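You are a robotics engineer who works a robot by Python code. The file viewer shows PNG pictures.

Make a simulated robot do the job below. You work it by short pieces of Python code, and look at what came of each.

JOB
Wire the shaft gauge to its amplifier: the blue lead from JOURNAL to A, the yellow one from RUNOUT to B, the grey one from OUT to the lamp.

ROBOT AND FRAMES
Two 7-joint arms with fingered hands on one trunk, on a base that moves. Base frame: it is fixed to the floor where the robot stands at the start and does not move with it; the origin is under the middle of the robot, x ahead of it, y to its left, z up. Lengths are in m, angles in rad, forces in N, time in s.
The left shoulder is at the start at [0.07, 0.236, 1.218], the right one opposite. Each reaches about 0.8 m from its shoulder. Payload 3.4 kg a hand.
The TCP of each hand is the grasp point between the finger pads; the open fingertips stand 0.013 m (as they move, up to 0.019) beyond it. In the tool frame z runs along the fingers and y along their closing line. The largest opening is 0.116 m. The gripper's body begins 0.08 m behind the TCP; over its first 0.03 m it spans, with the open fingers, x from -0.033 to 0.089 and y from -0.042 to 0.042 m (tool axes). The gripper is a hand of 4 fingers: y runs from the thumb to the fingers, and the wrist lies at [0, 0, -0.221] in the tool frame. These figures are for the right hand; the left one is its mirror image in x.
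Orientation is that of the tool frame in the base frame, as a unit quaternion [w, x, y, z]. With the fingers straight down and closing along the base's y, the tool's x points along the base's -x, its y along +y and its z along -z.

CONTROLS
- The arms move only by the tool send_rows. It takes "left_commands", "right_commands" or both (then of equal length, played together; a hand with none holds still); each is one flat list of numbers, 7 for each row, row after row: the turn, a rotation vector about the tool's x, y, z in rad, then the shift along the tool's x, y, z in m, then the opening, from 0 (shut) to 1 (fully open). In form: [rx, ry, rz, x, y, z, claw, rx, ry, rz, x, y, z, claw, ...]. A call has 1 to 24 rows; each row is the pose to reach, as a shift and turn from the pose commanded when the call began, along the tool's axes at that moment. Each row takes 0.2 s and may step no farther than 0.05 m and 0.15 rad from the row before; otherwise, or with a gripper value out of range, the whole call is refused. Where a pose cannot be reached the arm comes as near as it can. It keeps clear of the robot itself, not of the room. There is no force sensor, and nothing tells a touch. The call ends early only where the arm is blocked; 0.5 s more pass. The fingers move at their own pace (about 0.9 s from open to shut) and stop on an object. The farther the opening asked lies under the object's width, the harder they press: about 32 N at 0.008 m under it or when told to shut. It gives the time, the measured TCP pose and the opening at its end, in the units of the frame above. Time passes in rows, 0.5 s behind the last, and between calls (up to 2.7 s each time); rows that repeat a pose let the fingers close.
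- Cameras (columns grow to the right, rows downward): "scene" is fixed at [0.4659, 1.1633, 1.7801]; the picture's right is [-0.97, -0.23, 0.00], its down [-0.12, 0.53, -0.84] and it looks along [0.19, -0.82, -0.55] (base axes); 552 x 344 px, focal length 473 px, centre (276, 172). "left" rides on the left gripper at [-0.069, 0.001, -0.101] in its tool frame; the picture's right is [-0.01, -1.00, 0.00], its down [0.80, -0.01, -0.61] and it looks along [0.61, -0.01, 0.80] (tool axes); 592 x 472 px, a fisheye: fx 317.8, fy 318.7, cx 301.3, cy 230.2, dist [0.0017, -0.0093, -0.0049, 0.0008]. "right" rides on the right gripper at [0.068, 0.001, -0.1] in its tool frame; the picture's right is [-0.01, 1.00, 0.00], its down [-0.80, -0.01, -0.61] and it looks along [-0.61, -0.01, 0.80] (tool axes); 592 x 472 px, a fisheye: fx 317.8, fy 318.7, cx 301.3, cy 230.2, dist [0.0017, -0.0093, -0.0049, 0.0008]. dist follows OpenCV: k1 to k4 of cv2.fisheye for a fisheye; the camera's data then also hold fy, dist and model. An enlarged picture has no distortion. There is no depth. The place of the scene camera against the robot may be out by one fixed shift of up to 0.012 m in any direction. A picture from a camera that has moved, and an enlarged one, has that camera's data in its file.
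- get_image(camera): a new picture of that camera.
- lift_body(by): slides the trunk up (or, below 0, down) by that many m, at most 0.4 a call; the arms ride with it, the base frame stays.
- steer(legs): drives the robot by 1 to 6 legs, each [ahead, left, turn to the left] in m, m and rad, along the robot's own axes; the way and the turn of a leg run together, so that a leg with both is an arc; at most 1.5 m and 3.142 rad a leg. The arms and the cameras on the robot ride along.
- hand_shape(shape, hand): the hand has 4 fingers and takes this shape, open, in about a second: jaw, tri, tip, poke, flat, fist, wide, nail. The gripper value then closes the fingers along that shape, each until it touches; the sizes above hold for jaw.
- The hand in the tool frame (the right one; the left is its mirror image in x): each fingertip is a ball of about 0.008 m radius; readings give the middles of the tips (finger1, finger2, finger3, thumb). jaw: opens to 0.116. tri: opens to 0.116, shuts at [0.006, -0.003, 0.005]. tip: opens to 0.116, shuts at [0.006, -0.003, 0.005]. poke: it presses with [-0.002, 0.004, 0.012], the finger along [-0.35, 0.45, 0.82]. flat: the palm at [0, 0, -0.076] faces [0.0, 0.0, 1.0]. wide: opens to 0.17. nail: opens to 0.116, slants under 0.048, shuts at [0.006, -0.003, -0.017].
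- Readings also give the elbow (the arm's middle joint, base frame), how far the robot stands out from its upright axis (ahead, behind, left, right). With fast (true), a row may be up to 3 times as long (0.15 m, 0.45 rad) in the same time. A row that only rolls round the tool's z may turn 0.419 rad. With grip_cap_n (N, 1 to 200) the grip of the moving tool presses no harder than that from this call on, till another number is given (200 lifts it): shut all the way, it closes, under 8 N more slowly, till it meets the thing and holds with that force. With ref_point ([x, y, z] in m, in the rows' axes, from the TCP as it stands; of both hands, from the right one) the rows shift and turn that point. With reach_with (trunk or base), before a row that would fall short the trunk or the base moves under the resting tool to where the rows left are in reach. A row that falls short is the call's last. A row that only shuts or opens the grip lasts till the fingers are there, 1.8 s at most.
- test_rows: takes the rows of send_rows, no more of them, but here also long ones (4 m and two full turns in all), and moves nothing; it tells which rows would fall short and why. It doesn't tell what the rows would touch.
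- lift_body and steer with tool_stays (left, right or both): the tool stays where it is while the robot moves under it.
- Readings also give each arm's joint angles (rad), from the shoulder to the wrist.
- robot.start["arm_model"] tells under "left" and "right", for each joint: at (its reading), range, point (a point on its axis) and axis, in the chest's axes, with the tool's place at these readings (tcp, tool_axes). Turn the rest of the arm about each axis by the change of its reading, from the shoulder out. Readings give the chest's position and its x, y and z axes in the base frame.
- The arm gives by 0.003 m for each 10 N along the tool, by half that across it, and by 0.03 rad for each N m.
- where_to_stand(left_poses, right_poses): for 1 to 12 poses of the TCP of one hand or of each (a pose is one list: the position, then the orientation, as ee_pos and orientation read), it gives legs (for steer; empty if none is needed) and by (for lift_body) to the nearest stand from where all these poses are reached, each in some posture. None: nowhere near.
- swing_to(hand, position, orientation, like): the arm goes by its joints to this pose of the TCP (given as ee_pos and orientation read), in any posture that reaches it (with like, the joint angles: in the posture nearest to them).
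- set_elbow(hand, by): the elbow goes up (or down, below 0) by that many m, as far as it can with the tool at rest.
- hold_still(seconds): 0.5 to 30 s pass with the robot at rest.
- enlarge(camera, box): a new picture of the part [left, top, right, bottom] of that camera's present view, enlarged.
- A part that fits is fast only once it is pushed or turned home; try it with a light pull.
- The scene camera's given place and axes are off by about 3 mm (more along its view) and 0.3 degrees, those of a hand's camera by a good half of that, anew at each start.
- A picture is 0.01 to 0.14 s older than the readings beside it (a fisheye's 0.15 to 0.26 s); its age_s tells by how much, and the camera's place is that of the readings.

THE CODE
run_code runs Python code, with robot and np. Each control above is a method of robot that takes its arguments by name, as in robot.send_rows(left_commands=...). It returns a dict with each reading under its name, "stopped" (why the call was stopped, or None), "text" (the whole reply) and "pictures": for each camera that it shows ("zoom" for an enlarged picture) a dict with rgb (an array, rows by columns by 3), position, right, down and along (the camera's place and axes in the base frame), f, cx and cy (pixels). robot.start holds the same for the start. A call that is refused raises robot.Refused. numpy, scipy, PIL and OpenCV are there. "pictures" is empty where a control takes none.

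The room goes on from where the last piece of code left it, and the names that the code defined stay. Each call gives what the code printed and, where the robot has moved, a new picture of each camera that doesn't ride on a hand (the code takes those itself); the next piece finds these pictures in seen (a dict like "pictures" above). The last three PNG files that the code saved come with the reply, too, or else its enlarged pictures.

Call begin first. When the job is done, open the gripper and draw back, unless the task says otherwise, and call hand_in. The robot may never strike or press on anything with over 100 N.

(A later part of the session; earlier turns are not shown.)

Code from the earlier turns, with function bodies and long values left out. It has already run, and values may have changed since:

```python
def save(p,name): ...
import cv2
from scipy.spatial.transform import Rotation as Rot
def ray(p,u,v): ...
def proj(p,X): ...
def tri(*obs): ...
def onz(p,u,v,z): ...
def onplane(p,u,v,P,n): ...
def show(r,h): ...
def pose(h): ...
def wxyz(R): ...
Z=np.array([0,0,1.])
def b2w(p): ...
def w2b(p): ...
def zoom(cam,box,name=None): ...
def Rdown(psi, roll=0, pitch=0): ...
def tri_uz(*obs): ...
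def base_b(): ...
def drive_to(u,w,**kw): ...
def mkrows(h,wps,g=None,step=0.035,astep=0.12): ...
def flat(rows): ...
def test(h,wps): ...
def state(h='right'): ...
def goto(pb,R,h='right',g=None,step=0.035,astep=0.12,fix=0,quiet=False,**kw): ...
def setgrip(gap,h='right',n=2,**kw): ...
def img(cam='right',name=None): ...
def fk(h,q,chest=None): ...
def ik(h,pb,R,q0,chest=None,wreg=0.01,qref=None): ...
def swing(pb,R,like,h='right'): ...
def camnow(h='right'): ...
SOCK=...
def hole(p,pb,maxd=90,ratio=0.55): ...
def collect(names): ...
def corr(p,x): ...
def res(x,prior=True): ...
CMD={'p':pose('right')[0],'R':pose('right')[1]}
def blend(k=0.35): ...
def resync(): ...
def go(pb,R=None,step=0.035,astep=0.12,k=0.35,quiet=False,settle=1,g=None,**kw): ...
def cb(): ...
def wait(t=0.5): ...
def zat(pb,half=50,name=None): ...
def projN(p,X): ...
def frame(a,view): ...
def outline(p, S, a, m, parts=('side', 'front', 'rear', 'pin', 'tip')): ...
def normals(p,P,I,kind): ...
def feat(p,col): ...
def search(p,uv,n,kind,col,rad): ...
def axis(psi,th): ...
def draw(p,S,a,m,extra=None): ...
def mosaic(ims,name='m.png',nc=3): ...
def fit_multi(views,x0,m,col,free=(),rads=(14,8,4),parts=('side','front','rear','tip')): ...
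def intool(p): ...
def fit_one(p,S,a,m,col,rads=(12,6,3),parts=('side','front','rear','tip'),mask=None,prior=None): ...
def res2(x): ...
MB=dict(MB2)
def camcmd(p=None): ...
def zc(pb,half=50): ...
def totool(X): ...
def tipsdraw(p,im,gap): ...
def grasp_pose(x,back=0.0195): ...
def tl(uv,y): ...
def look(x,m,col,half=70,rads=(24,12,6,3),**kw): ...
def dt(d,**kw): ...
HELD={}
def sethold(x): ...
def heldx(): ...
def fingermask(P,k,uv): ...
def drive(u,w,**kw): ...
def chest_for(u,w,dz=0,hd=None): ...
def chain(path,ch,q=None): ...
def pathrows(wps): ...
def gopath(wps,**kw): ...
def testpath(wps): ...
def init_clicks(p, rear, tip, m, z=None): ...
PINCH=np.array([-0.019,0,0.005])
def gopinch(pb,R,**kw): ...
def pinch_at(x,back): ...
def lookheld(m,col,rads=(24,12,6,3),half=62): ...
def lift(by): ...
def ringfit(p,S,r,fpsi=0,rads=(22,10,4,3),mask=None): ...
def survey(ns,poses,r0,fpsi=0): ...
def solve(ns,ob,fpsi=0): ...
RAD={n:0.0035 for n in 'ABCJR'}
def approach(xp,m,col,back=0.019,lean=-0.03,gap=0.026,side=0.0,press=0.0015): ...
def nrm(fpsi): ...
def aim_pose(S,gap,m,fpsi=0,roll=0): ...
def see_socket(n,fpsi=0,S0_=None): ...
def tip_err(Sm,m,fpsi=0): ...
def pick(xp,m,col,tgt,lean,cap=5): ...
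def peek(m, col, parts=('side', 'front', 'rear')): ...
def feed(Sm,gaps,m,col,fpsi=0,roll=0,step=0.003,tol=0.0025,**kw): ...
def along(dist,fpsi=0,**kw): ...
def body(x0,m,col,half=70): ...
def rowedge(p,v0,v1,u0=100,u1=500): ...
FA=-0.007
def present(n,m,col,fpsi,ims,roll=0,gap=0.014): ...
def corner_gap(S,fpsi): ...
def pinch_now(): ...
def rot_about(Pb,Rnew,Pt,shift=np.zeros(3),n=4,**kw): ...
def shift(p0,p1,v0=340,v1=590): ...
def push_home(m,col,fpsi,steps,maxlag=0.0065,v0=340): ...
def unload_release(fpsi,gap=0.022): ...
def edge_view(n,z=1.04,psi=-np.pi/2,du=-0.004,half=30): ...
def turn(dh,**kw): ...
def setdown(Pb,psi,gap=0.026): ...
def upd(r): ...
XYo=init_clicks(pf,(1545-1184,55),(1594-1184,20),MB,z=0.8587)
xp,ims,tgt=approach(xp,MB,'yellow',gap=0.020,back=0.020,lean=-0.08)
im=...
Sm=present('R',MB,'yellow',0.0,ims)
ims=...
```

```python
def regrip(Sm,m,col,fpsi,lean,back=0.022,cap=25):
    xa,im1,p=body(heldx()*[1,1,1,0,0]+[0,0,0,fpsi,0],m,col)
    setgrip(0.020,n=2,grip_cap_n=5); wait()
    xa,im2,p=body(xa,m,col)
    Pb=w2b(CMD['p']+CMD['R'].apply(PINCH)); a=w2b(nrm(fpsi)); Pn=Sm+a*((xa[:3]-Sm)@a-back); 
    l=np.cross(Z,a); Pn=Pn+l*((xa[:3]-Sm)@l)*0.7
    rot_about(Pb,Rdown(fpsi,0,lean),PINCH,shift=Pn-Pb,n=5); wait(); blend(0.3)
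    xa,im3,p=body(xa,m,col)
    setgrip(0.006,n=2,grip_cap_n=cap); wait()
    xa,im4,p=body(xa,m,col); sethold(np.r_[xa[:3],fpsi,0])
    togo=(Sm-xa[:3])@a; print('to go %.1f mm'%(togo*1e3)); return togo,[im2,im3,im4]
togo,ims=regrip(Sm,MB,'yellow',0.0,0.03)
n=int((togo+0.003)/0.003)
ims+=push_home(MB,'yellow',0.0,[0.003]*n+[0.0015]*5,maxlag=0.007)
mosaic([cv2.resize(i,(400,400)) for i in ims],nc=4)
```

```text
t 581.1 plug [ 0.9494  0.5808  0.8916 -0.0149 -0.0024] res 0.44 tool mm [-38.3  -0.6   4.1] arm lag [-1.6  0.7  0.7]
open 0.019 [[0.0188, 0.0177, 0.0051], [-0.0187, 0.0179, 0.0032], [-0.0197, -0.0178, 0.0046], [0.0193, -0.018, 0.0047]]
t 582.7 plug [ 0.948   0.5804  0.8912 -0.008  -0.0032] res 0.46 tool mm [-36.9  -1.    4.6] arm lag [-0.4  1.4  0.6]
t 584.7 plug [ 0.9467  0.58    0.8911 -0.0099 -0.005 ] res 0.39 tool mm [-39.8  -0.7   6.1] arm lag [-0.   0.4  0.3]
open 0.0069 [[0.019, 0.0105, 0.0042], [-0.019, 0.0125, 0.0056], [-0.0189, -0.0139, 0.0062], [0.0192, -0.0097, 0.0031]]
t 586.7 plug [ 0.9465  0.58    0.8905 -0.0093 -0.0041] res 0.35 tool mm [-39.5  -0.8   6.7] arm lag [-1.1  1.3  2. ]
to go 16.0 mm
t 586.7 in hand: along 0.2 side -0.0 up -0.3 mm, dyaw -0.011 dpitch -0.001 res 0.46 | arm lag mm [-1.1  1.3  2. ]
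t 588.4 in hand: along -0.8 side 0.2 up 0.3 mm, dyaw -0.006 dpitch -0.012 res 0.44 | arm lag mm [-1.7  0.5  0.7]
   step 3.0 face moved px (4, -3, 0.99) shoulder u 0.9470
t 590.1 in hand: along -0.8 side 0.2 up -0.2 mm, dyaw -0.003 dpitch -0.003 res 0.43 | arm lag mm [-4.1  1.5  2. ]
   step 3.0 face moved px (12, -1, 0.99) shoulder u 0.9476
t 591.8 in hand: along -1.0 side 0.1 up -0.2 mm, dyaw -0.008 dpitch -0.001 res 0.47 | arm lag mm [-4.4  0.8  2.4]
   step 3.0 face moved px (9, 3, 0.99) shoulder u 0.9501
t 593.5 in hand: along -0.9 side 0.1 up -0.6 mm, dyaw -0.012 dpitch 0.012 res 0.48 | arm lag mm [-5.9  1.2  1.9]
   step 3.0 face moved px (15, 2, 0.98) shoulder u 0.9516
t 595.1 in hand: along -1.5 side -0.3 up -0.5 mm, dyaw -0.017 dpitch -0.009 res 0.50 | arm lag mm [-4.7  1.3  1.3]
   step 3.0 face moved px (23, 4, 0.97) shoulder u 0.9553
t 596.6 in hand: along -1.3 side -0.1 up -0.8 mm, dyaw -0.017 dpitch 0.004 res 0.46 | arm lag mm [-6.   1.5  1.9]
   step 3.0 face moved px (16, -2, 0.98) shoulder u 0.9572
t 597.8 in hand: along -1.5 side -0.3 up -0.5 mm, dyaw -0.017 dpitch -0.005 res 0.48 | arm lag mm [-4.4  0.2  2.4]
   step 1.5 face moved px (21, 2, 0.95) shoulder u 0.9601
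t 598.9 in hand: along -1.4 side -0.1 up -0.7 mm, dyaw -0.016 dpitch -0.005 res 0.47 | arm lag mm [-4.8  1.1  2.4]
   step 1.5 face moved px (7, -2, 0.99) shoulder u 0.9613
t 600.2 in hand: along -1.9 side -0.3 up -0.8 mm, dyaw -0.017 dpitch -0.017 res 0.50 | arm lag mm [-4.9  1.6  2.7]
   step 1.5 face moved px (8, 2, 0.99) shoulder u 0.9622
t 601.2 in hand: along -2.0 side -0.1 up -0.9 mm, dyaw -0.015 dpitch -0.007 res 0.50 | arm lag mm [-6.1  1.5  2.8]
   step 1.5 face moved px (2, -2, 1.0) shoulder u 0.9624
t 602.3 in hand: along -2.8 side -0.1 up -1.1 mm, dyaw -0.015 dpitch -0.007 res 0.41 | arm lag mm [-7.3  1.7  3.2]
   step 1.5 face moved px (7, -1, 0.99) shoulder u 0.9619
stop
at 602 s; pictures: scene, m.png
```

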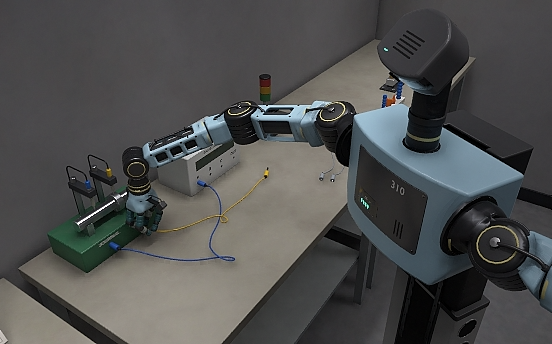

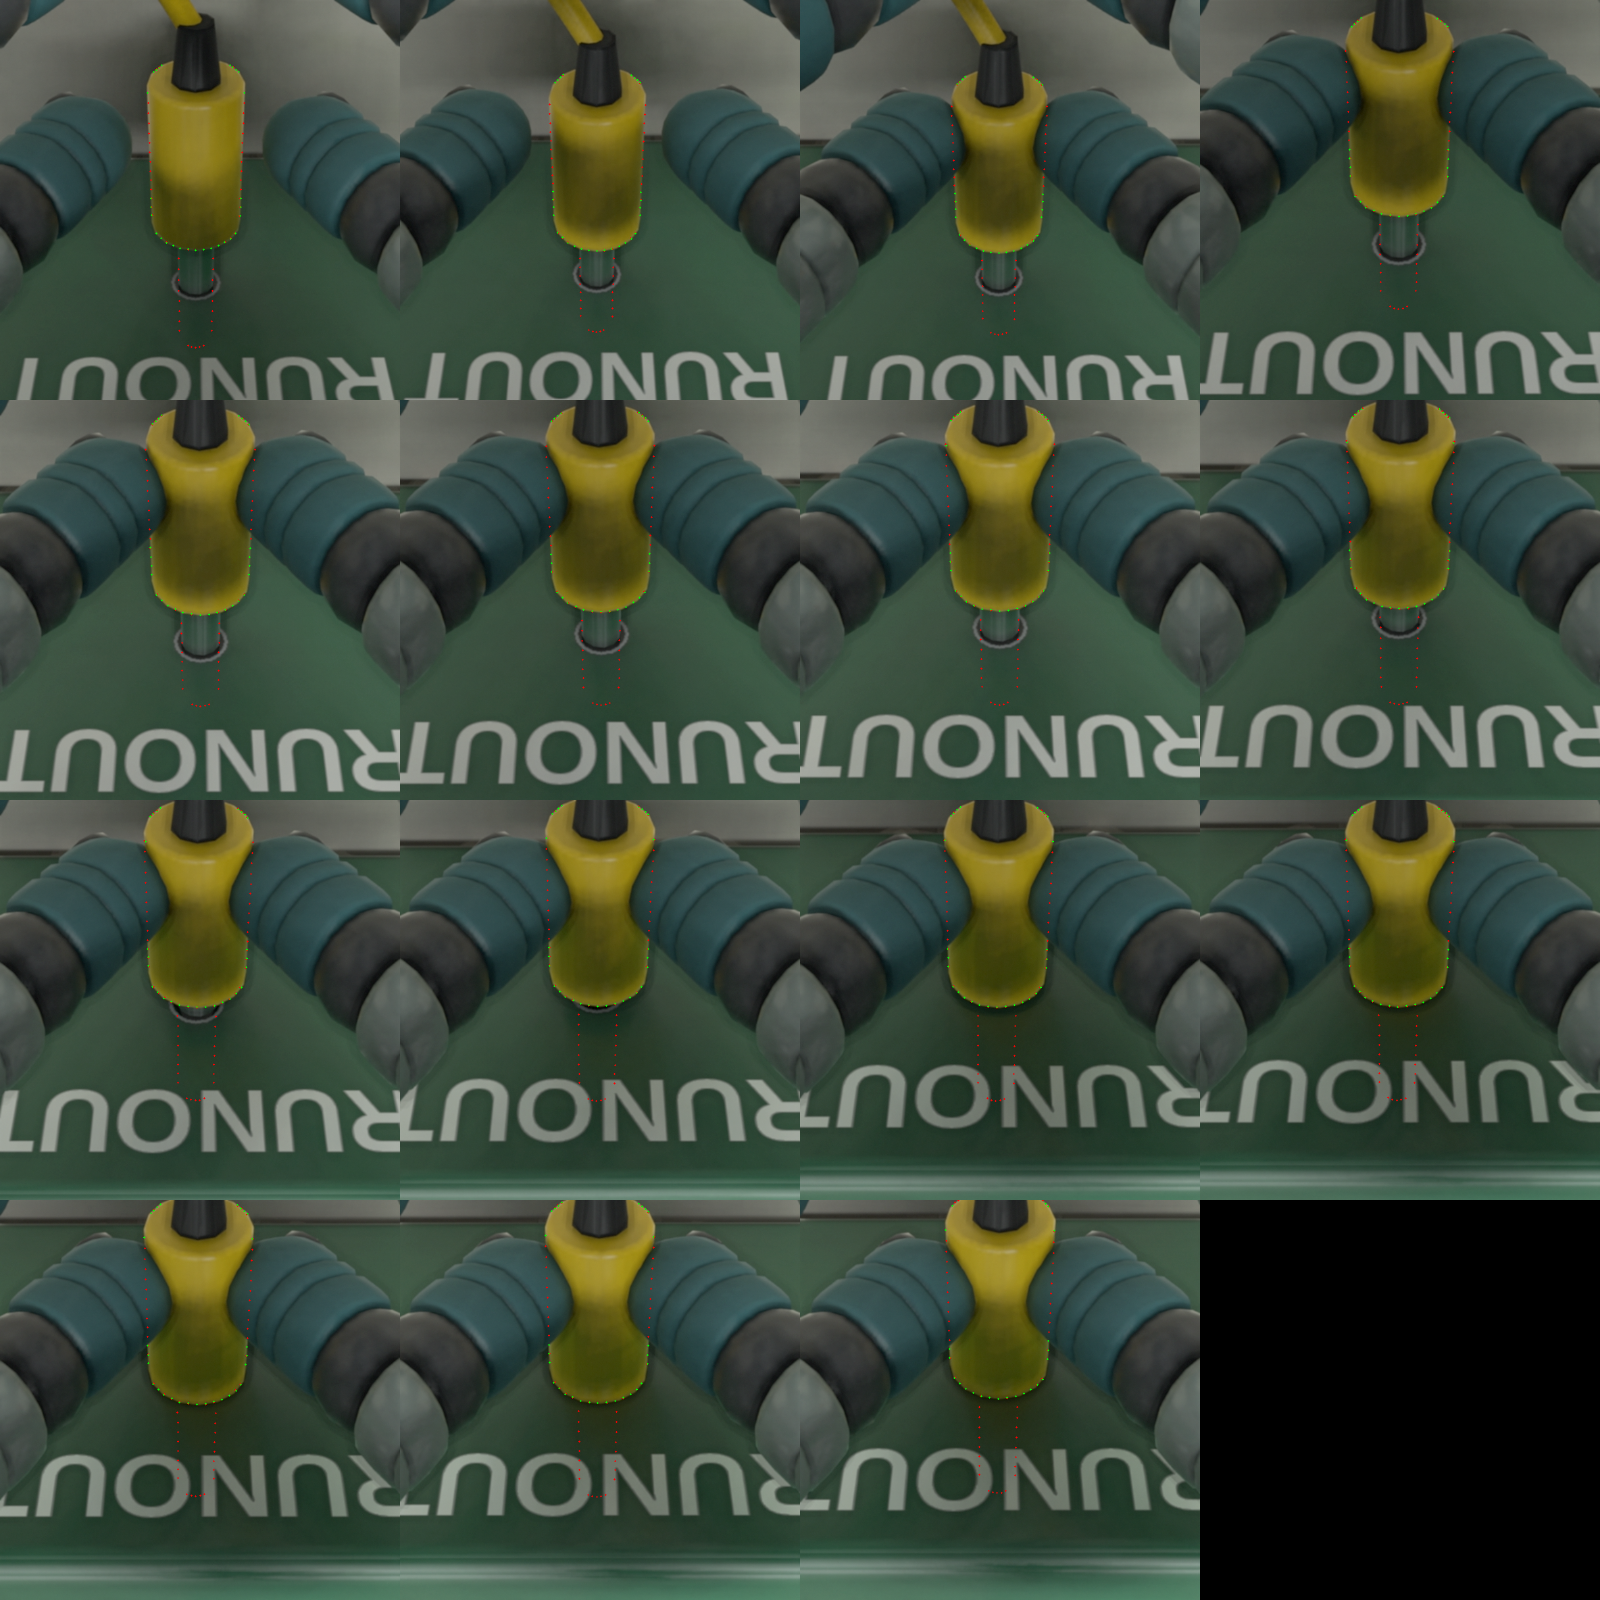

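```python
unload_release(0.0)
go(cb()+[-0.004,0,0.035],step=0.008); go(cb()+[-0.04,0,0.05],step=0.02,g=0.35,grip_cap_n=200); wait()
x_,im4,p=body(np.r_[Sm,0,0],MB,'yellow',half=50)
go([0.82,0.60,1.02],Rdown(-1.0))
plan=[([0.84,0.62,1.02],Rdown(-2.0),3),([0.905,0.64,1.0],Rdown(-2.4),3)]
t=testpath(plan); print(t)
if t.startswith('every'):
    go(*plan[0][:2]); go(*plan[1][:2]); wait(); print('cam',w2b(camcmd()['position']))
    e1=zc(SOCK['R']-[0.012,0,0]); e2=zc(SOCK['J']-[0.012,0,0]); state()
    mosaic([im4,255*(e1['rgb']/255.)**0.7,255*(e2['rgb']/255.)**0.7])
```

```text
open 0.0214 [[0.0195, 0.0195, 0.005], [-0.0189, 0.0132, 0.0023], [-0.0185, -0.0122, 0.0028], [0.0195, -0.019, 0.0049]]
at [0.9209 0.5811 0.932 ] err mm [-0.2  0.3  1. ] rot [-0.    -0.002 -0.001] open 0.0225
at [0.8793 0.58   0.9828] err mm [-1.7 -0.8  1.5] rot [ 0.    -0.004 -0.002] open 0.04
t 608.8 plug [ 0.9619  0.5811  0.8928 -0.003  -0.0093] res 0.36 tool mm [-78.6   0.6  91.7] arm lag [-1.1 -0.5  0.8]
at [0.82   0.6006 1.0208] err mm [0.  0.6 0.8] rot [ 0.002 -0.001 -0.002] open 0.04
every row is in reach
right fingertips at the last pose, as now bent (base frame): [[1.099, 0.269, 0.994], [1.064, 0.255, 0.995], [1.043, 0.307, 0.995], [1.078, 0.321, 0.994]]
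at [0.8407 0.6217 1.0196] err mm [ 0.7  1.7 -0.4] rot [-0.001  0.001  0.002] open 0.04
at [0.9053 0.6393 0.9983] err mm [ 0.3 -0.7 -1.7] rot [0.    0.    0.002] open 0.04
cam [0.9536 0.685  1.0984]
right b [0.9054 0.6396 0.9981] open 0.04 q [1.302, 1.038, -1.276, 1.019, 1.421, -1.552, 1.84] elb [0.7182 0.3951 1.2317]
at 616 s; pictures: scene, m.png
```

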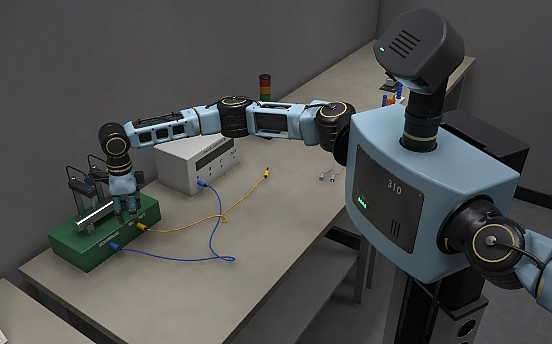

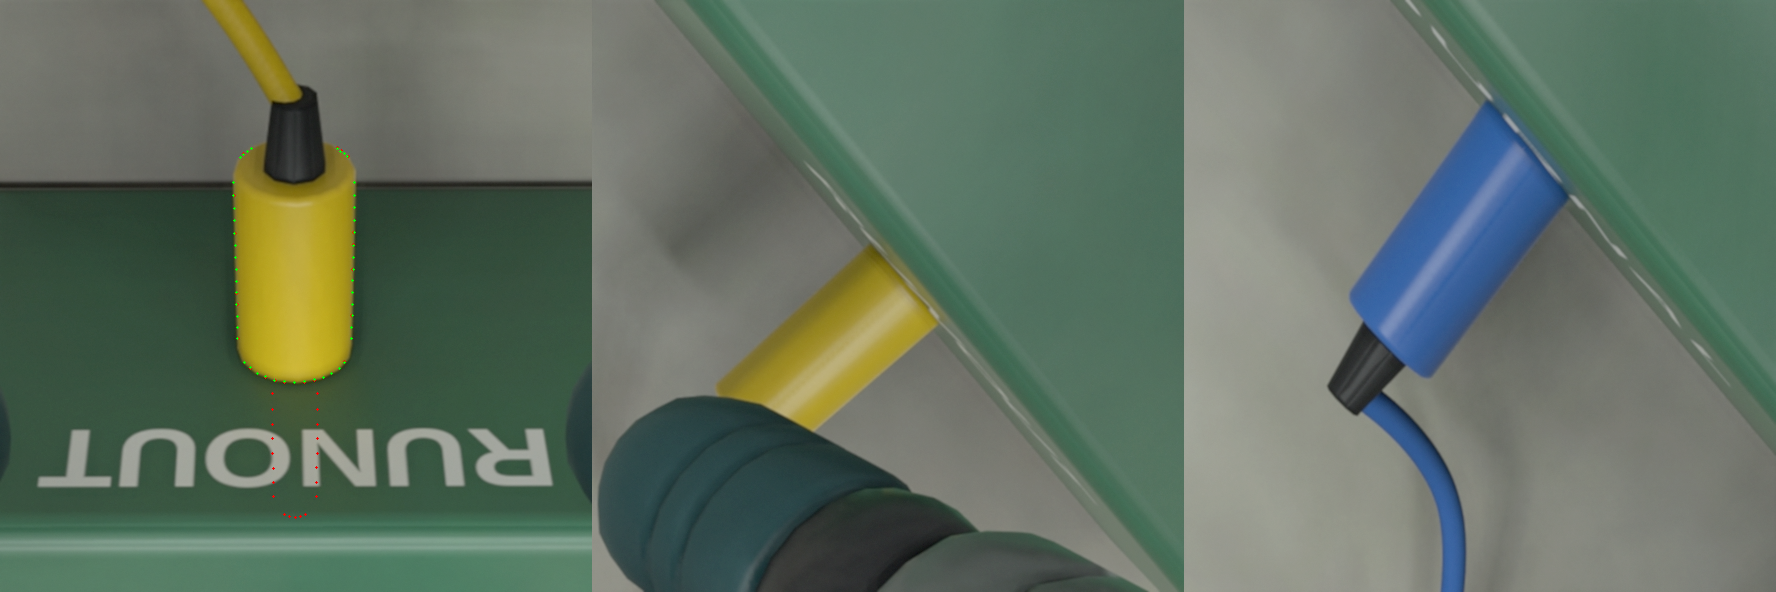

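```python
go([0.82,0.60,1.04],Rdown(-1.5),g=1.0); go([0.78,0.52,1.05],Rdown(-0.4))
drive(0.21,0.12); state()
def recheck(n,poses,fpsi):
    ob=survey([n],poses,RAD,fpsi); out=[]
    for n_,p,h,vi in ob:
        o=p['position']; C=b2w(h['C']); out.append(w2b(o+(C-o)*RAD[n]/h['r'])); print(out[-1],h['C'])
    return np.mean(out,0),ob
m_,ob=recheck('B',[([0.85,0.25,0.97],Rdown(0)),([0.87,0.23,0.925],Rdown(0)),([0.88,0.24,0.96],Rdown(0))],FA); print(m_,SOCK['B'])
go([0.78,0.13,0.95],Rdown(-0.7)); wait()
v=zc([0.81,0.10,0.8587],half=90); mosaic([v['rgb'],img()['rgb']])
```

```text
at [0.8202 0.5988 1.0416] err mm [ 0.2 -1.2  1.6] rot [-0.001 -0.002  0.006] open 0.1159
at [0.779  0.5216 1.05  ] err mm [-1.   1.6  0. ] rot [-0.004  0.002 -0.001] open 0.1159
base [0.2117 0.1217 1.054 ] cmd-meas mm [-2.6734 -3.2671  1.    ]
right b [0.7876 0.221  1.049 ] open 0.1159 q [1.271, 1.686, -1.269, 1.979, 1.607, -1.562, 0.176] elb [ 0.6922 -0.0703  1.2724]
[0.9628 0.2569 0.8916] [0.9613 0.2568 0.8931]
[0.9598 0.2561 0.8917] [0.9613 0.2563 0.8905]
[0.9598 0.256  0.8902] [0.9613 0.2562 0.8885]
[0.9608 0.2563 0.8912] [0.9613 0.2565 0.8905]
at [0.7816 0.1317 0.9488] err mm [ 1.6  1.7 -1.2] rot [-0.001 -0.004  0.001] open 0.1159
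at 631 s; pictures: scene, m.png
```

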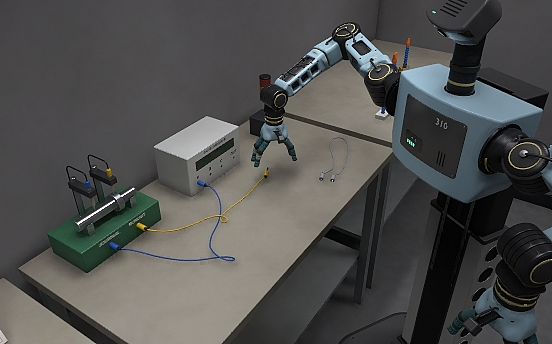

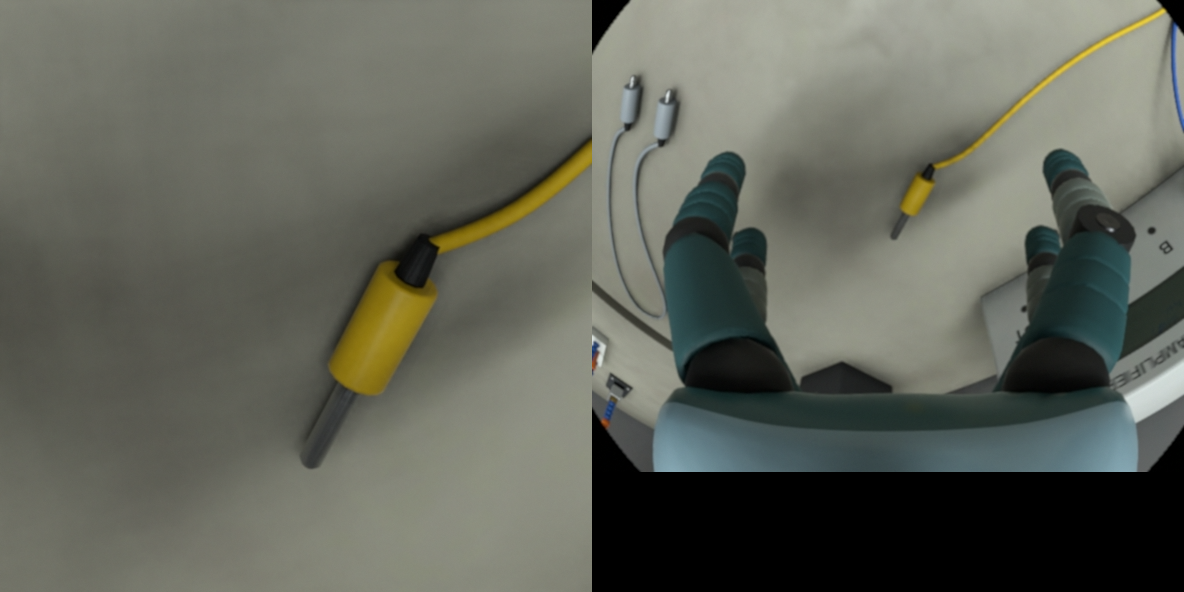

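```python
x0=init_clicks(v,(426,240),(312,458),MB,z=0.8587); xp,im,e=fit_one(v,b2w(x0[:3]),axis(x0[3],0),MB,'yellow',rads=(12,8,4,3)); print(xp,e)
xp,ims,tgt=approach(xp,MB,'yellow',gap=0.020,back=0.021,lean=-0.04)
ims=pick(xp,MB,'yellow',tgt,-0.04,cap=6)
if HELD['e']<0.7 and abs(HELD['P'][2]-0.005)<0.002 and abs(HELD['a'][2])<0.08:
    Sm=present('B',MB,'yellow',FA,ims); corner_gap(Sm,FA)
mosaic(ims+[img()['rgb']])
```

```text
[ 0.8325  0.0988  0.8587 -1.1125  0.0045] 0.22808920954776585
open 0.0204 [[0.0191, 0.0179, 0.004], [-0.0193, 0.0168, 0.0045], [-0.0193, -0.0179, 0.0037], [0.0192, -0.0183, 0.0052]]
plug [ 0.8318  0.1008  0.8598 -1.1115 -0.0078] res 0.41 | tool mm [-38.8  -0.4  23.4] axis [-0.999  0.    -0.033]
plug [ 0.8325  0.1013  0.8598 -1.1118 -0.011 ] res 0.47 | tool mm [-39.8   0.7  11.1] axis [-1.   -0.   -0.03]
plug [ 0.8344  0.102   0.8581 -1.0932 -0.0045] res 0.42 | tool mm [-40.2   2.1   4.6] axis [-0.999  0.019 -0.036]
open 0.0009 [[0.0191, 0.0091, 0.0041], [-0.0196, 0.0104, 0.0037], [-0.0192, -0.0149, 0.0042], [0.0186, -0.0017, 0.0045]]
plug [ 0.8328  0.101   0.8584 -1.0385  0.0015] res 0.57 | tool mm [-40.5   0.2   4.3] axis [-0.996  0.073 -0.041]
t 641.2 plug [ 0.8313  0.0994  0.8729 -1.0324 -0.011 ] res 0.54 | back 22.2 y -2.9 z 5.9 mm, yaw 0.080 pitch 0.029
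at [0.8317 0.2618 0.8982] err mm [ 0.6 -0.1  1.2] rot [-0.004 -0.001  0.   ] open 0.0004
t 644.5 plug [ 0.8723  0.2568  0.8906 -0.0179  0.0108] res 0.47 | back 22.5 y -3.0 z 6.5 mm, yaw 0.069 pitch 0.040
at [0.8763 0.2607 0.8987] err mm [-0.6 -0.6  1. ] rot [ 0.002 -0.003 -0.001] open 0.0004
t 646.3 plug [ 0.9182  0.2565  0.8905 -0.0101  0.0355] res 0.6 | back 23.2 y -3.0 z 7.6 mm, yaw 0.066 pitch 0.074
socket B [0.9606 0.2573 0.8902] vs map mm [-0.7  0.8 -0.3] depth map 183.1 size 182.2 n 48 rms 0.60
tip: gap 12.8 side -1.2 up 1.4 mm; yaw -0.003 pitch 0.036
{'box': 27.1, 'palm': 44.3, 'knuckle': 47.9}
at 646 s; pictures: scene, m.png
```

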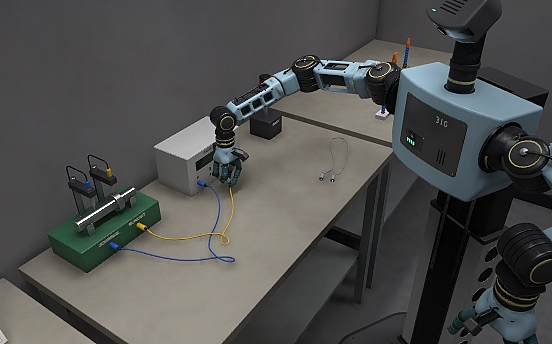

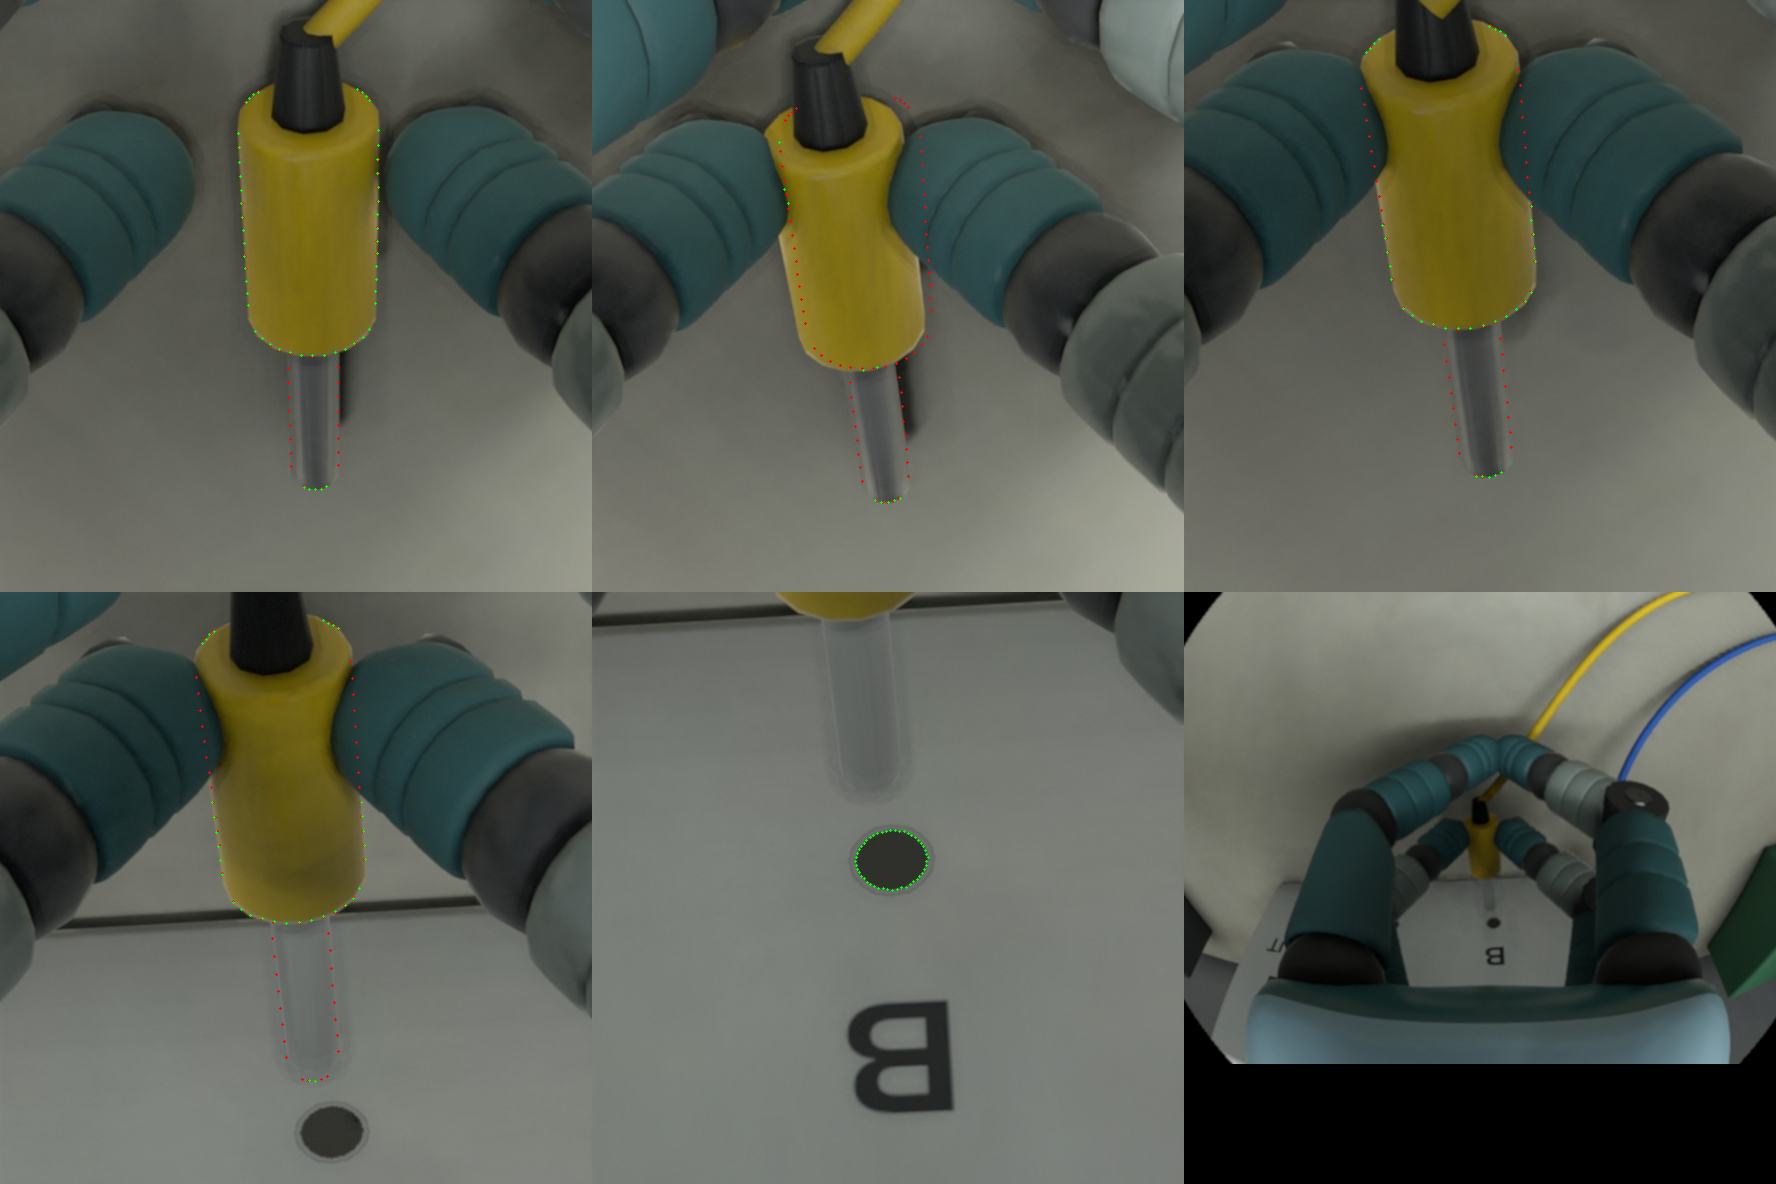

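```python
x0=heldx(); p=zc(x0[:3],half=62)
def boost(p,box):
    g=p['rgb'].astype(np.float32); sub=g[box[1]:box[3],box[0]:box[2]]; lo,hi=np.percentile(sub,[2,99.7]); return cv2.resize(np.clip((sub-lo)/(hi-lo)*255,0,255).astype(np.uint8),None,fx=3,fy=3,interpolation=cv2.INTER_CUBIC)
xb,imb,e=fit_one(p,b2w(x0[:3]),axis(x0[3],x0[4]-0.03),MB,'yellow',rads=(12,6,3),mask=fingermask,parts=('side','front','rear')); print(x0,xb,e)
T=projN(p,b2w(x0[:3])+axis(x0[3],x0[4])*(MB['Lp']-MB['rp']))[0]; print(T,projN(p,b2w(xb[:3])+axis(xb[3],xb[4])*(MB['Lp']-MB['rp']))[0])
g=p['rgb'].astype(float).mean(2)[:,int(T[0])-6:int(T[0])+7].mean(1); print(int(T[1]),np.round(g[int(T[1]):int(T[1])+40],1))
mosaic([imb,boost(p,(220,340,400,505))])
```

```text
[ 0.9182  0.2565  0.8905 -0.0101  0.0355] [ 0.9171  0.2565  0.8912 -0.0119 -0.0204] 0.4033268514006413
[313.0847 459.1779] [312.6331 447.3089]
459 [76.7 76.3 76.3 76.7 77.4 78.4 78.9 79.2 79.5 79.7 79.7 80.1 80.  79.9 80.3 81.1 81.5 82.7 83.7 83.5 83.3 83.5 83.7 83.4 83.8 84.5 85.5 86.9 88.5
 90.3 91.7 92.7 92.6 93.6 95.5 97.2 97.2 97.1 97.4 98.1]
at 646 s; pictures: m.png
```

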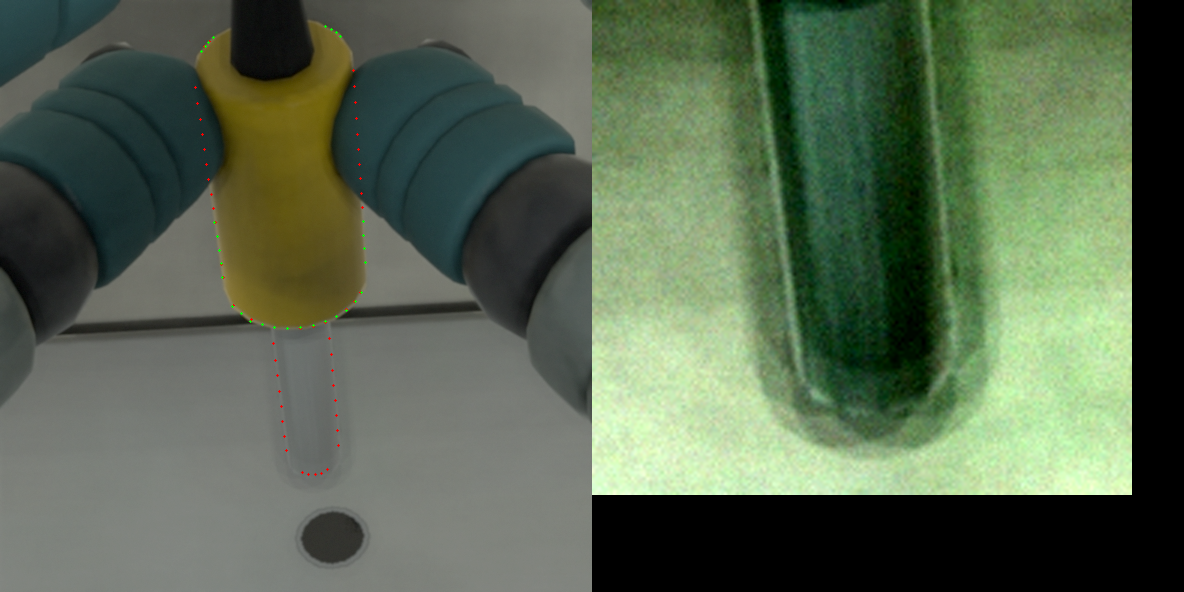

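```python
sethold(xb+0.18*(x0-xb)); S_,a_t=HELD['S'],HELD['a']; HELD['P']=S_-a_t*((S_[0]+0.019)/a_t[0]); print(HELD['P'],a_t); tip_err(Sm,MB,FA)
ims=feed(Sm,[0.004,-0.002,-0.006,-0.011],MB,'yellow',fpsi=FA); corner_gap(Sm,FA)
mosaic(ims,nc=2)
```

```text
[-0.019  -0.0029  0.006 ] [-0.9975  0.0644 -0.0284]
tip: gap 13.8 side -1.2 up 0.6 mm; yaw -0.005 pitch -0.010
gap 0.004 t 648.1 in hand: along -0.4 side 0.0 up 0.3 mm, dyaw -0.002 dpitch -0.018 res 0.47 | arm lag mm [-0.1 -0.8 -0. ]
gap -0.002 t 649.4 in hand: along -0.5 side -0.4 up 0.7 mm, dyaw -0.020 dpitch -0.005 res 0.46 | arm lag mm [ 1.  -0.8 -0. ]
gap -0.006 t 650.8 in hand: along -0.4 side -0.7 up 0.9 mm, dyaw -0.030 dpitch 0.008 res 0.45 | arm lag mm [0.4 0.  0.1]
gap -0.011 t 652.2 in hand: along -1.0 side -0.4 up 0.6 mm, dyaw -0.019 dpitch -0.006 res 0.46 | arm lag mm [-1.  -0.7  0.2]
{'box': 3.6, 'palm': 20.9, 'knuckle': 23.8}
at 652 s; pictures: scene, m.png
```

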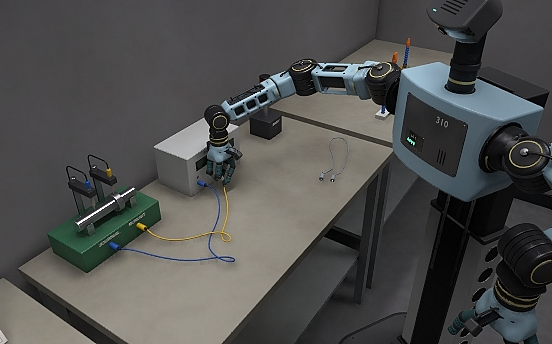

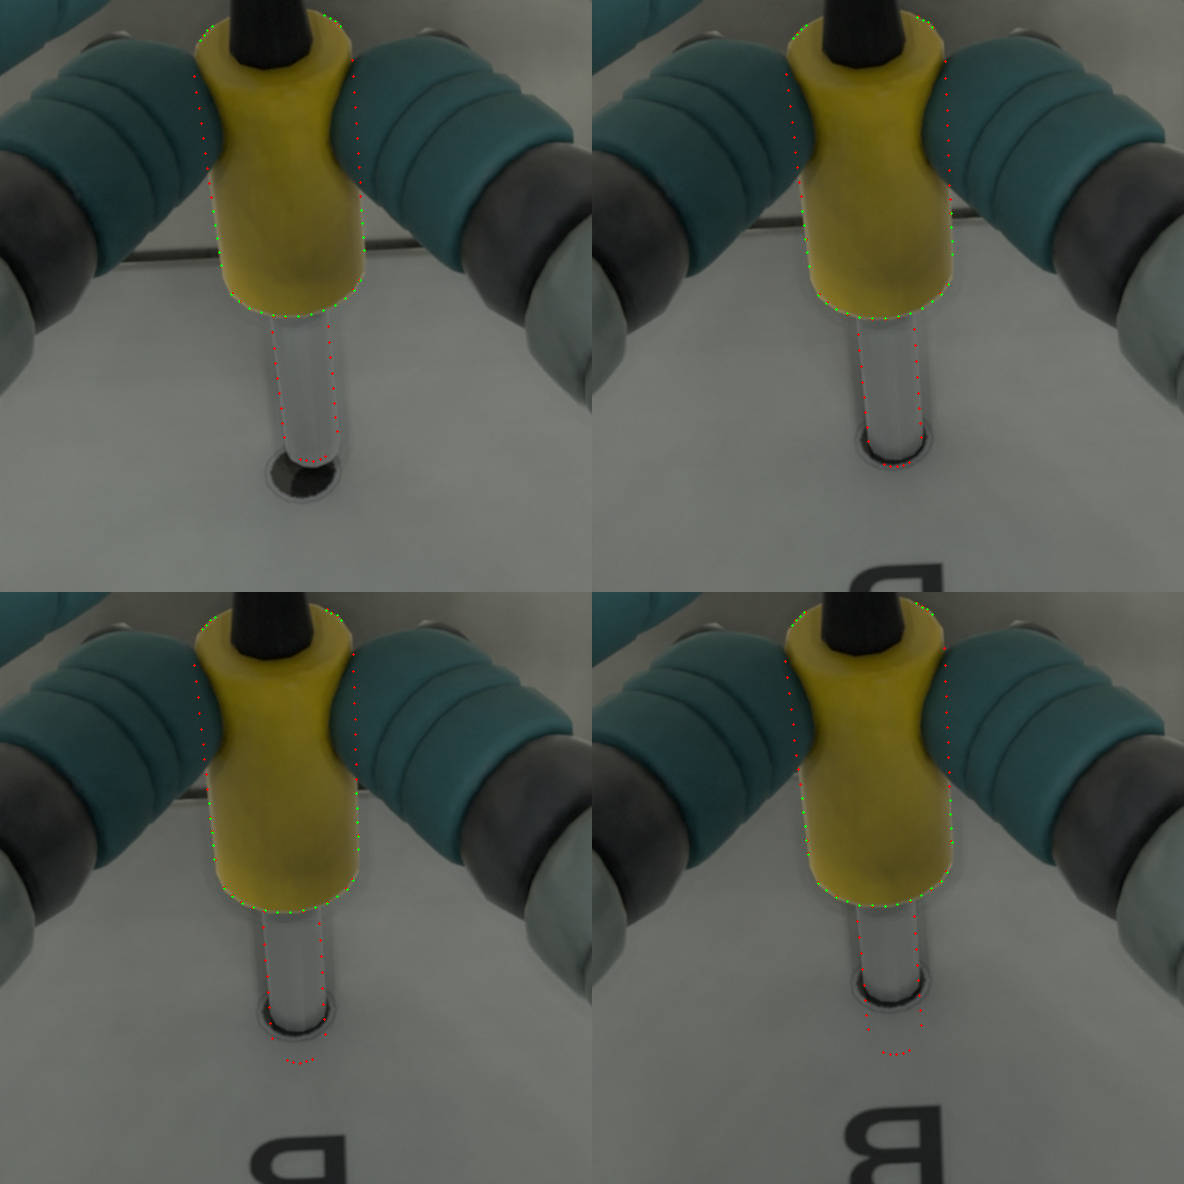

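```python
l_=np.cross(Z,nrm(FA))
rot_about(pinch_now(),Rot.from_rotvec(-l_*0.10)*CMD['R'],HELD['P'],n=5)
along(0.0055,FA,step=0.002,k=0,quiet=True); wait(); corner_gap(Sm,FA)
sethold(np.r_[Sm-w2b(nrm(FA))*0.0155,FA,0])
togo,ims=regrip(Sm,MB,'yellow',FA,0.25)
if 0.005<togo<0.022:
    n=int((togo+0.003)/0.003)
    ims+=push_home(MB,'yellow',FA,[0.003]*n+[0.0015]*5,maxlag=0.0075); corner_gap(Sm,FA)
mosaic([cv2.resize(i,(400,400)) for i in ims],nc=4)
```

```text
{'box': 8.6, 'palm': 24.9, 'knuckle': 22.2}
t 655.1 plug [ 0.9439  0.2567  0.8906 -0.0335  0.005 ] res 0.48 tool mm [-37.5  -2.5   6.9] arm lag [-4.1 -0.5 -0.5]
open 0.0193 [[0.0191, 0.0173, 0.005], [-0.018, 0.0182, 0.0049], [-0.0187, -0.0185, 0.0047], [0.0192, -0.0183, 0.0053]]
t 657.1 plug [ 0.9417  0.2569  0.8914 -0.0238  0.0069] res 0.37 tool mm [-35.4  -2.4   5.9] arm lag [-0.4 -0.2 -0.3]
t 659.1 plug [ 0.9403  0.2563  0.8916 -0.0191  0.0115] res 0.36 tool mm [-39.7  -0.8   8.9] arm lag [-1.1  0.   0.2]
open 0.0068 [[0.019, 0.006, 0.0024], [-0.0189, 0.0117, 0.0047], [-0.0195, -0.0135, 0.0055], [0.0192, -0.0068, 0.0029]]
t 661.3 plug [ 0.9406  0.2562  0.8909 -0.0135  0.0165] res 0.38 tool mm [-39.9  -0.9   9.7] arm lag [-1.3 -0.   0.5]
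to go 19.9 mm
t 661.3 in hand: along 0.4 side 0.0 up -0.2 mm, dyaw -0.006 dpitch 0.026 res 0.33 | arm lag mm [-1.3 -0.   0.5]
t 663.1 in hand: along -0.9 side -0.1 up 0.1 mm, dyaw -0.019 dpitch 0.019 res 0.28 | arm lag mm [-1.2  0.3  0.1]
   step 3.0 face moved px (6, 4, 0.98) shoulder u 0.9416
t 664.8 in hand: along -1.0 side -0.3 up 0.3 mm, dyaw -0.022 dpitch 0.018 res 0.30 | arm lag mm [-1.8  1.1 -0.2]
   step 3.0 face moved px (11, 2, 0.97) shoulder u 0.9438
t 666.6 in hand: along -0.8 side -0.2 up -0.2 mm, dyaw -0.019 dpitch 0.012 res 0.34 | arm lag mm [-4.5  2.   1.2]
   step 3.0 face moved px (16, -1, 0.99) shoulder u 0.9443
t 668.3 in hand: along -1.3 side -0.1 up -0.1 mm, dyaw -0.018 dpitch 0.005 res 0.30 | arm lag mm [-4.8  0.1  1.3]
   step 3.0 face moved px (6, 0, 0.99) shoulder u 0.9465
t 669.7 in hand: along -1.5 side -0.1 up -0.2 mm, dyaw -0.018 dpitch 0.004 res 0.32 | arm lag mm [-5.8 -0.2  0.6]
   step 3.0 face moved px (8, 0, 0.99) shoulder u 0.9483
t 671.5 in hand: along -1.7 side 0.0 up -0.0 mm, dyaw -0.014 dpitch 0.001 res 0.32 | arm lag mm [-4.3  0.5  1.8]
   step 3.0 face moved px (12, -2, 0.97) shoulder u 0.9527
t 672.9 in hand: along -1.7 side -0.0 up -0.1 mm, dyaw -0.015 dpitch 0.001 res 0.32 | arm lag mm [-4.7  0.3  0.7]
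   step 3.0 face moved px (12, 0, 0.98) shoulder u 0.9553
t 674.3 in hand: along -1.8 side -0.1 up -0.1 mm, dyaw -0.017 dpitch -0.001 res 0.31 | arm lag mm [-4.2 -0.   0.8]
   step 1.5 face moved px (13, 1, 0.98) shoulder u 0.9571
t 675.5 in hand: along -2.1 side -0.1 up -0.0 mm, dyaw -0.015 dpitch -0.004 res 0.36 | arm lag mm [-3.4  0.8  1. ]
   step 1.5 face moved px (5, -1, 0.99) shoulder u 0.9592
t 676.5 in hand: along -1.9 side -0.2 up -0.1 mm, dyaw -0.016 dpitch 0.001 res 0.34 | arm lag mm [-4.7  0.9  1. ]
   step 1.5 face moved px (1, 2, 0.99) shoulder u 0.9595
t 677.6 in hand: along -2.3 side -0.2 up -0.1 mm, dyaw -0.015 dpitch -0.004 res 0.36 | arm lag mm [-5.9  0.9  1.1]
   step 1.5 face moved px (3, -1, 0.99) shoulder u 0.9594
t 678.6 in hand: along -2.8 side -0.2 up -0.1 mm, dyaw -0.013 dpitch -0.012 res 0.38 | arm lag mm [-8.5  0.7  1.4]
   step 1.5 face moved px (2, 0, 0.99) shoulder u 0.9579
stop
{'box': 4.9, 'palm': 20.3, 'knuckle': 10.6}
at 679 s; pictures: scene, m.png
```

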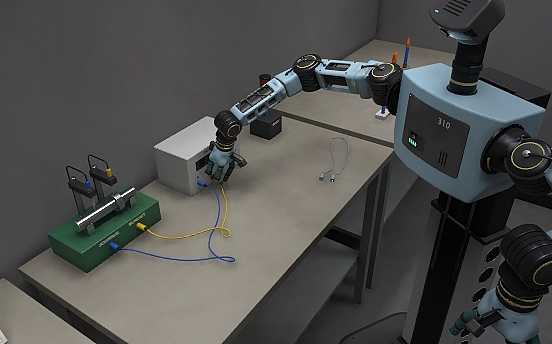

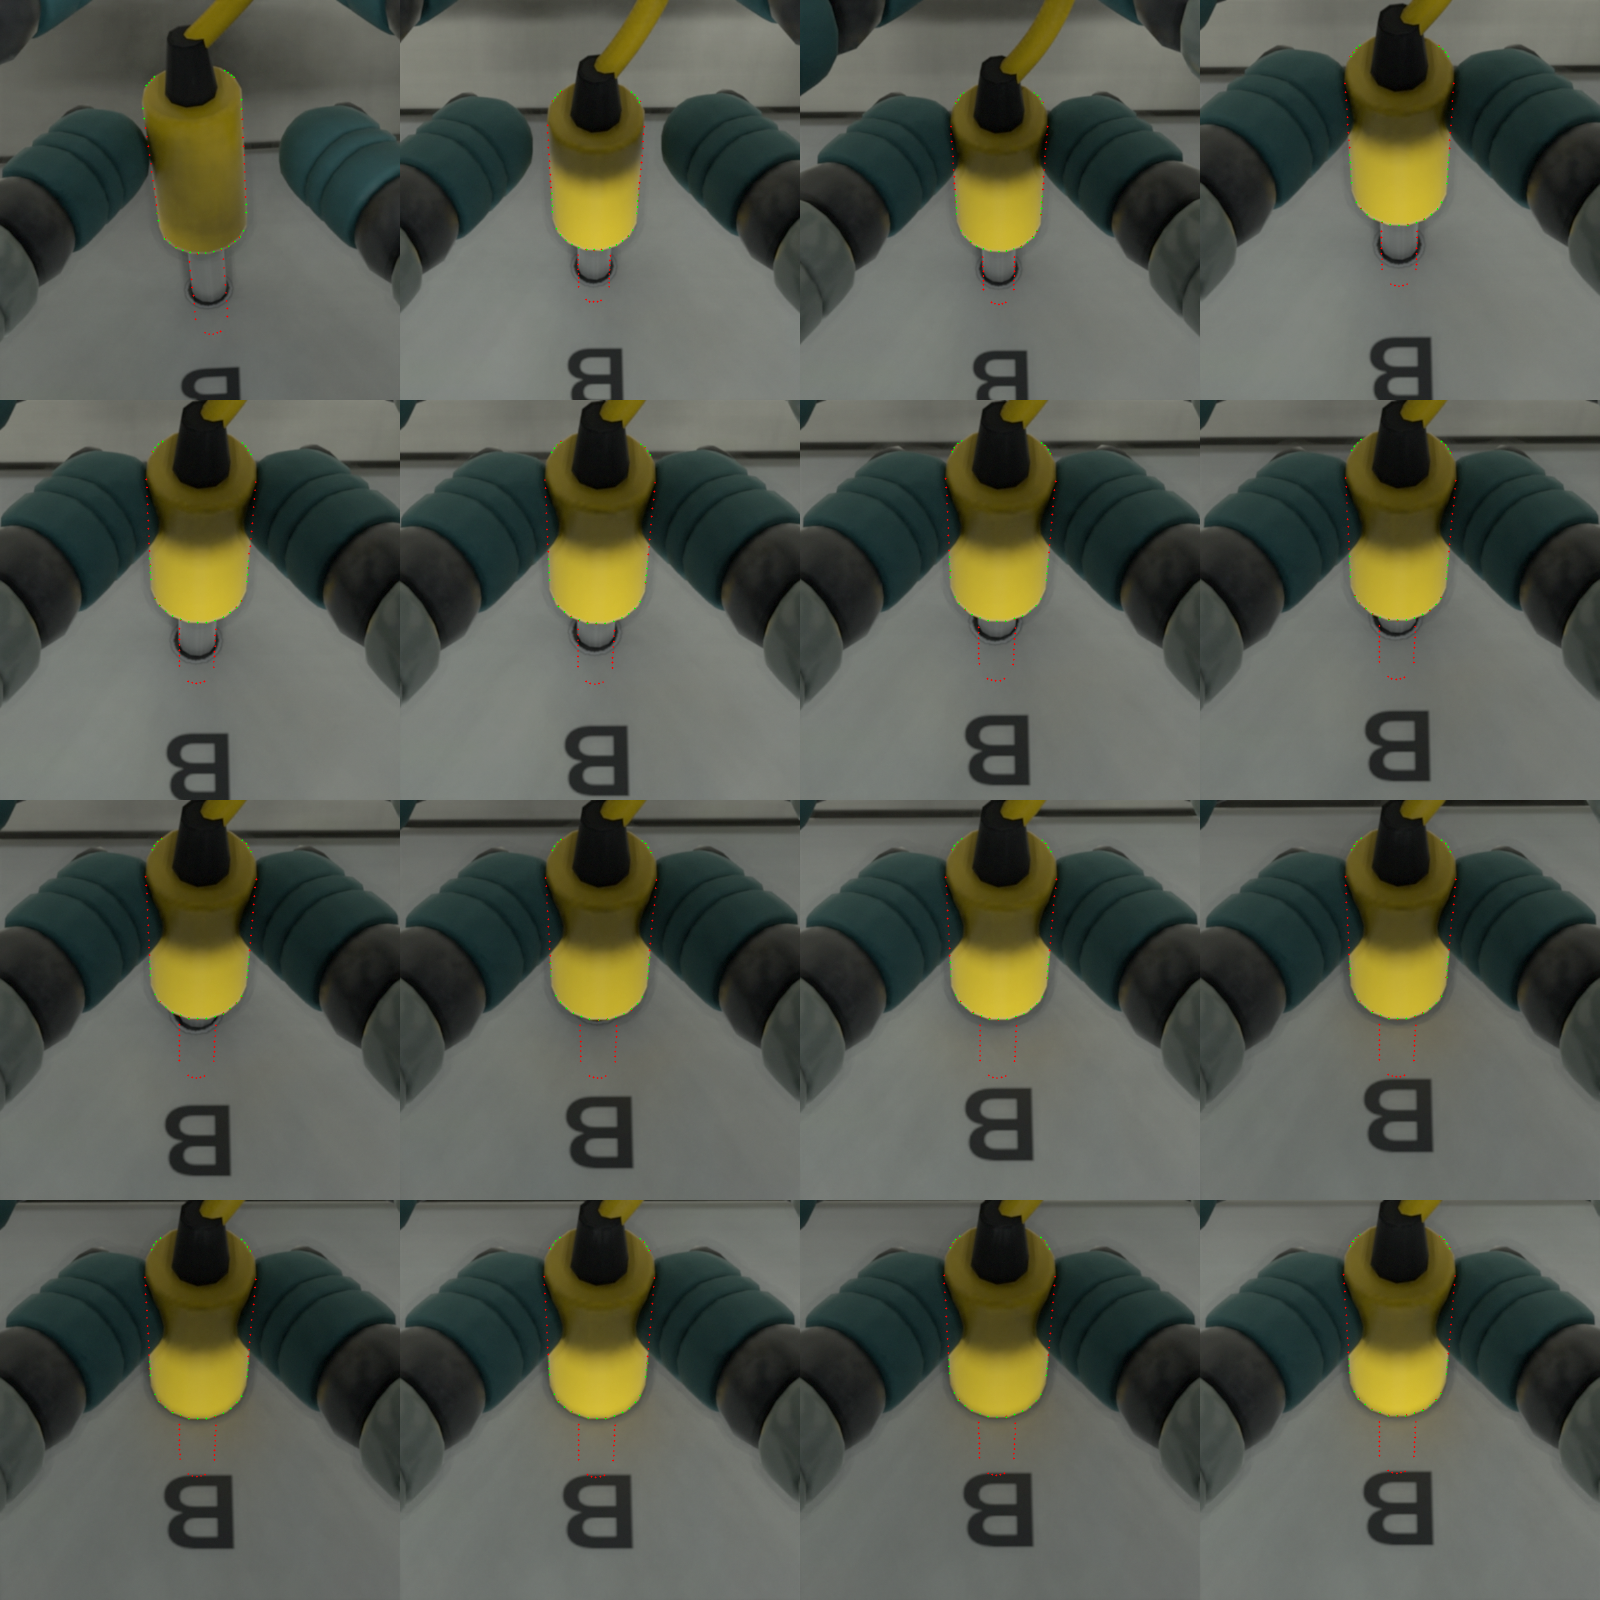

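```python
unload_release(FA); wait()
go(cb()+[-0.004,0,0.03],step=0.008); go(cb()+[-0.03,0,0.04],step=0.02); wait()
go([0.86,0.26,1.05],Rdown(-0.5),g=0.9,grip_cap_n=200); go([0.90,0.28,1.05],Rdown(-1.57))
t=testpath([([0.957,0.29,1.04],Rdown(-1.57),2)]); print(t[:80])
ev=edge_view('B'); ev2=zc(SOCK['A']-[0.012,0,0])
go([0.86,0.2,1.05],Rdown(-0.6),g=1.0)
RAD['OUT']=0.0028
go([0.85,0.13,0.97],Rdown(0)); wait(); p=zc(SOCK['OUT']); h=ringfit(p,SOCK['OUT'],0.003,FA); print(h['C'],h['r'],h['n'],h['rms'])
mosaic([255*(ev['rgb']/255.)**0.7,255*(ev2['rgb']/255.)**0.7,p['rgb']])
```

```text
open 0.0208 [[0.0192, 0.02, 0.0044], [-0.0191, 0.0116, 0.0025], [-0.0192, -0.0129, 0.0018], [0.019, -0.0187, 0.0054]]
at [0.9159 0.2568 0.9214] err mm [ 0.2 -0.4  1. ] rot [-0.    -0.002  0.002] open 0.0212
at [0.8856 0.2595 0.9604] err mm [-0.1  2.4 -0.4] rot [-0.    -0.001  0.001] open 0.0211
at [0.8598 0.2603 1.0514] err mm [-0.2  0.3  1.4] rot [ 0.002 -0.004 -0.003] open 0.104
at [0.9004 0.2796 1.0496] err mm [ 0.4 -0.4 -0.4] rot [-0.     0.003  0.001] open 0.104
every row is in reach
right fingertips at the last pose, as now bent (base frame
at [0.8596 0.1981 1.0486] err mm [-0.4 -1.9 -1.4] rot [0.    0.    0.002] open 0.1159
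at [0.8521 0.1302 0.9684] err mm [ 2.1  0.2 -1.6] rot [ 0.002 -0.002 -0.003] open 0.1159
[0.9603 0.1263 0.8892] 0.0032499108811823527 48 0.44053437096195325
at 696 s; pictures: scene, m.png
```

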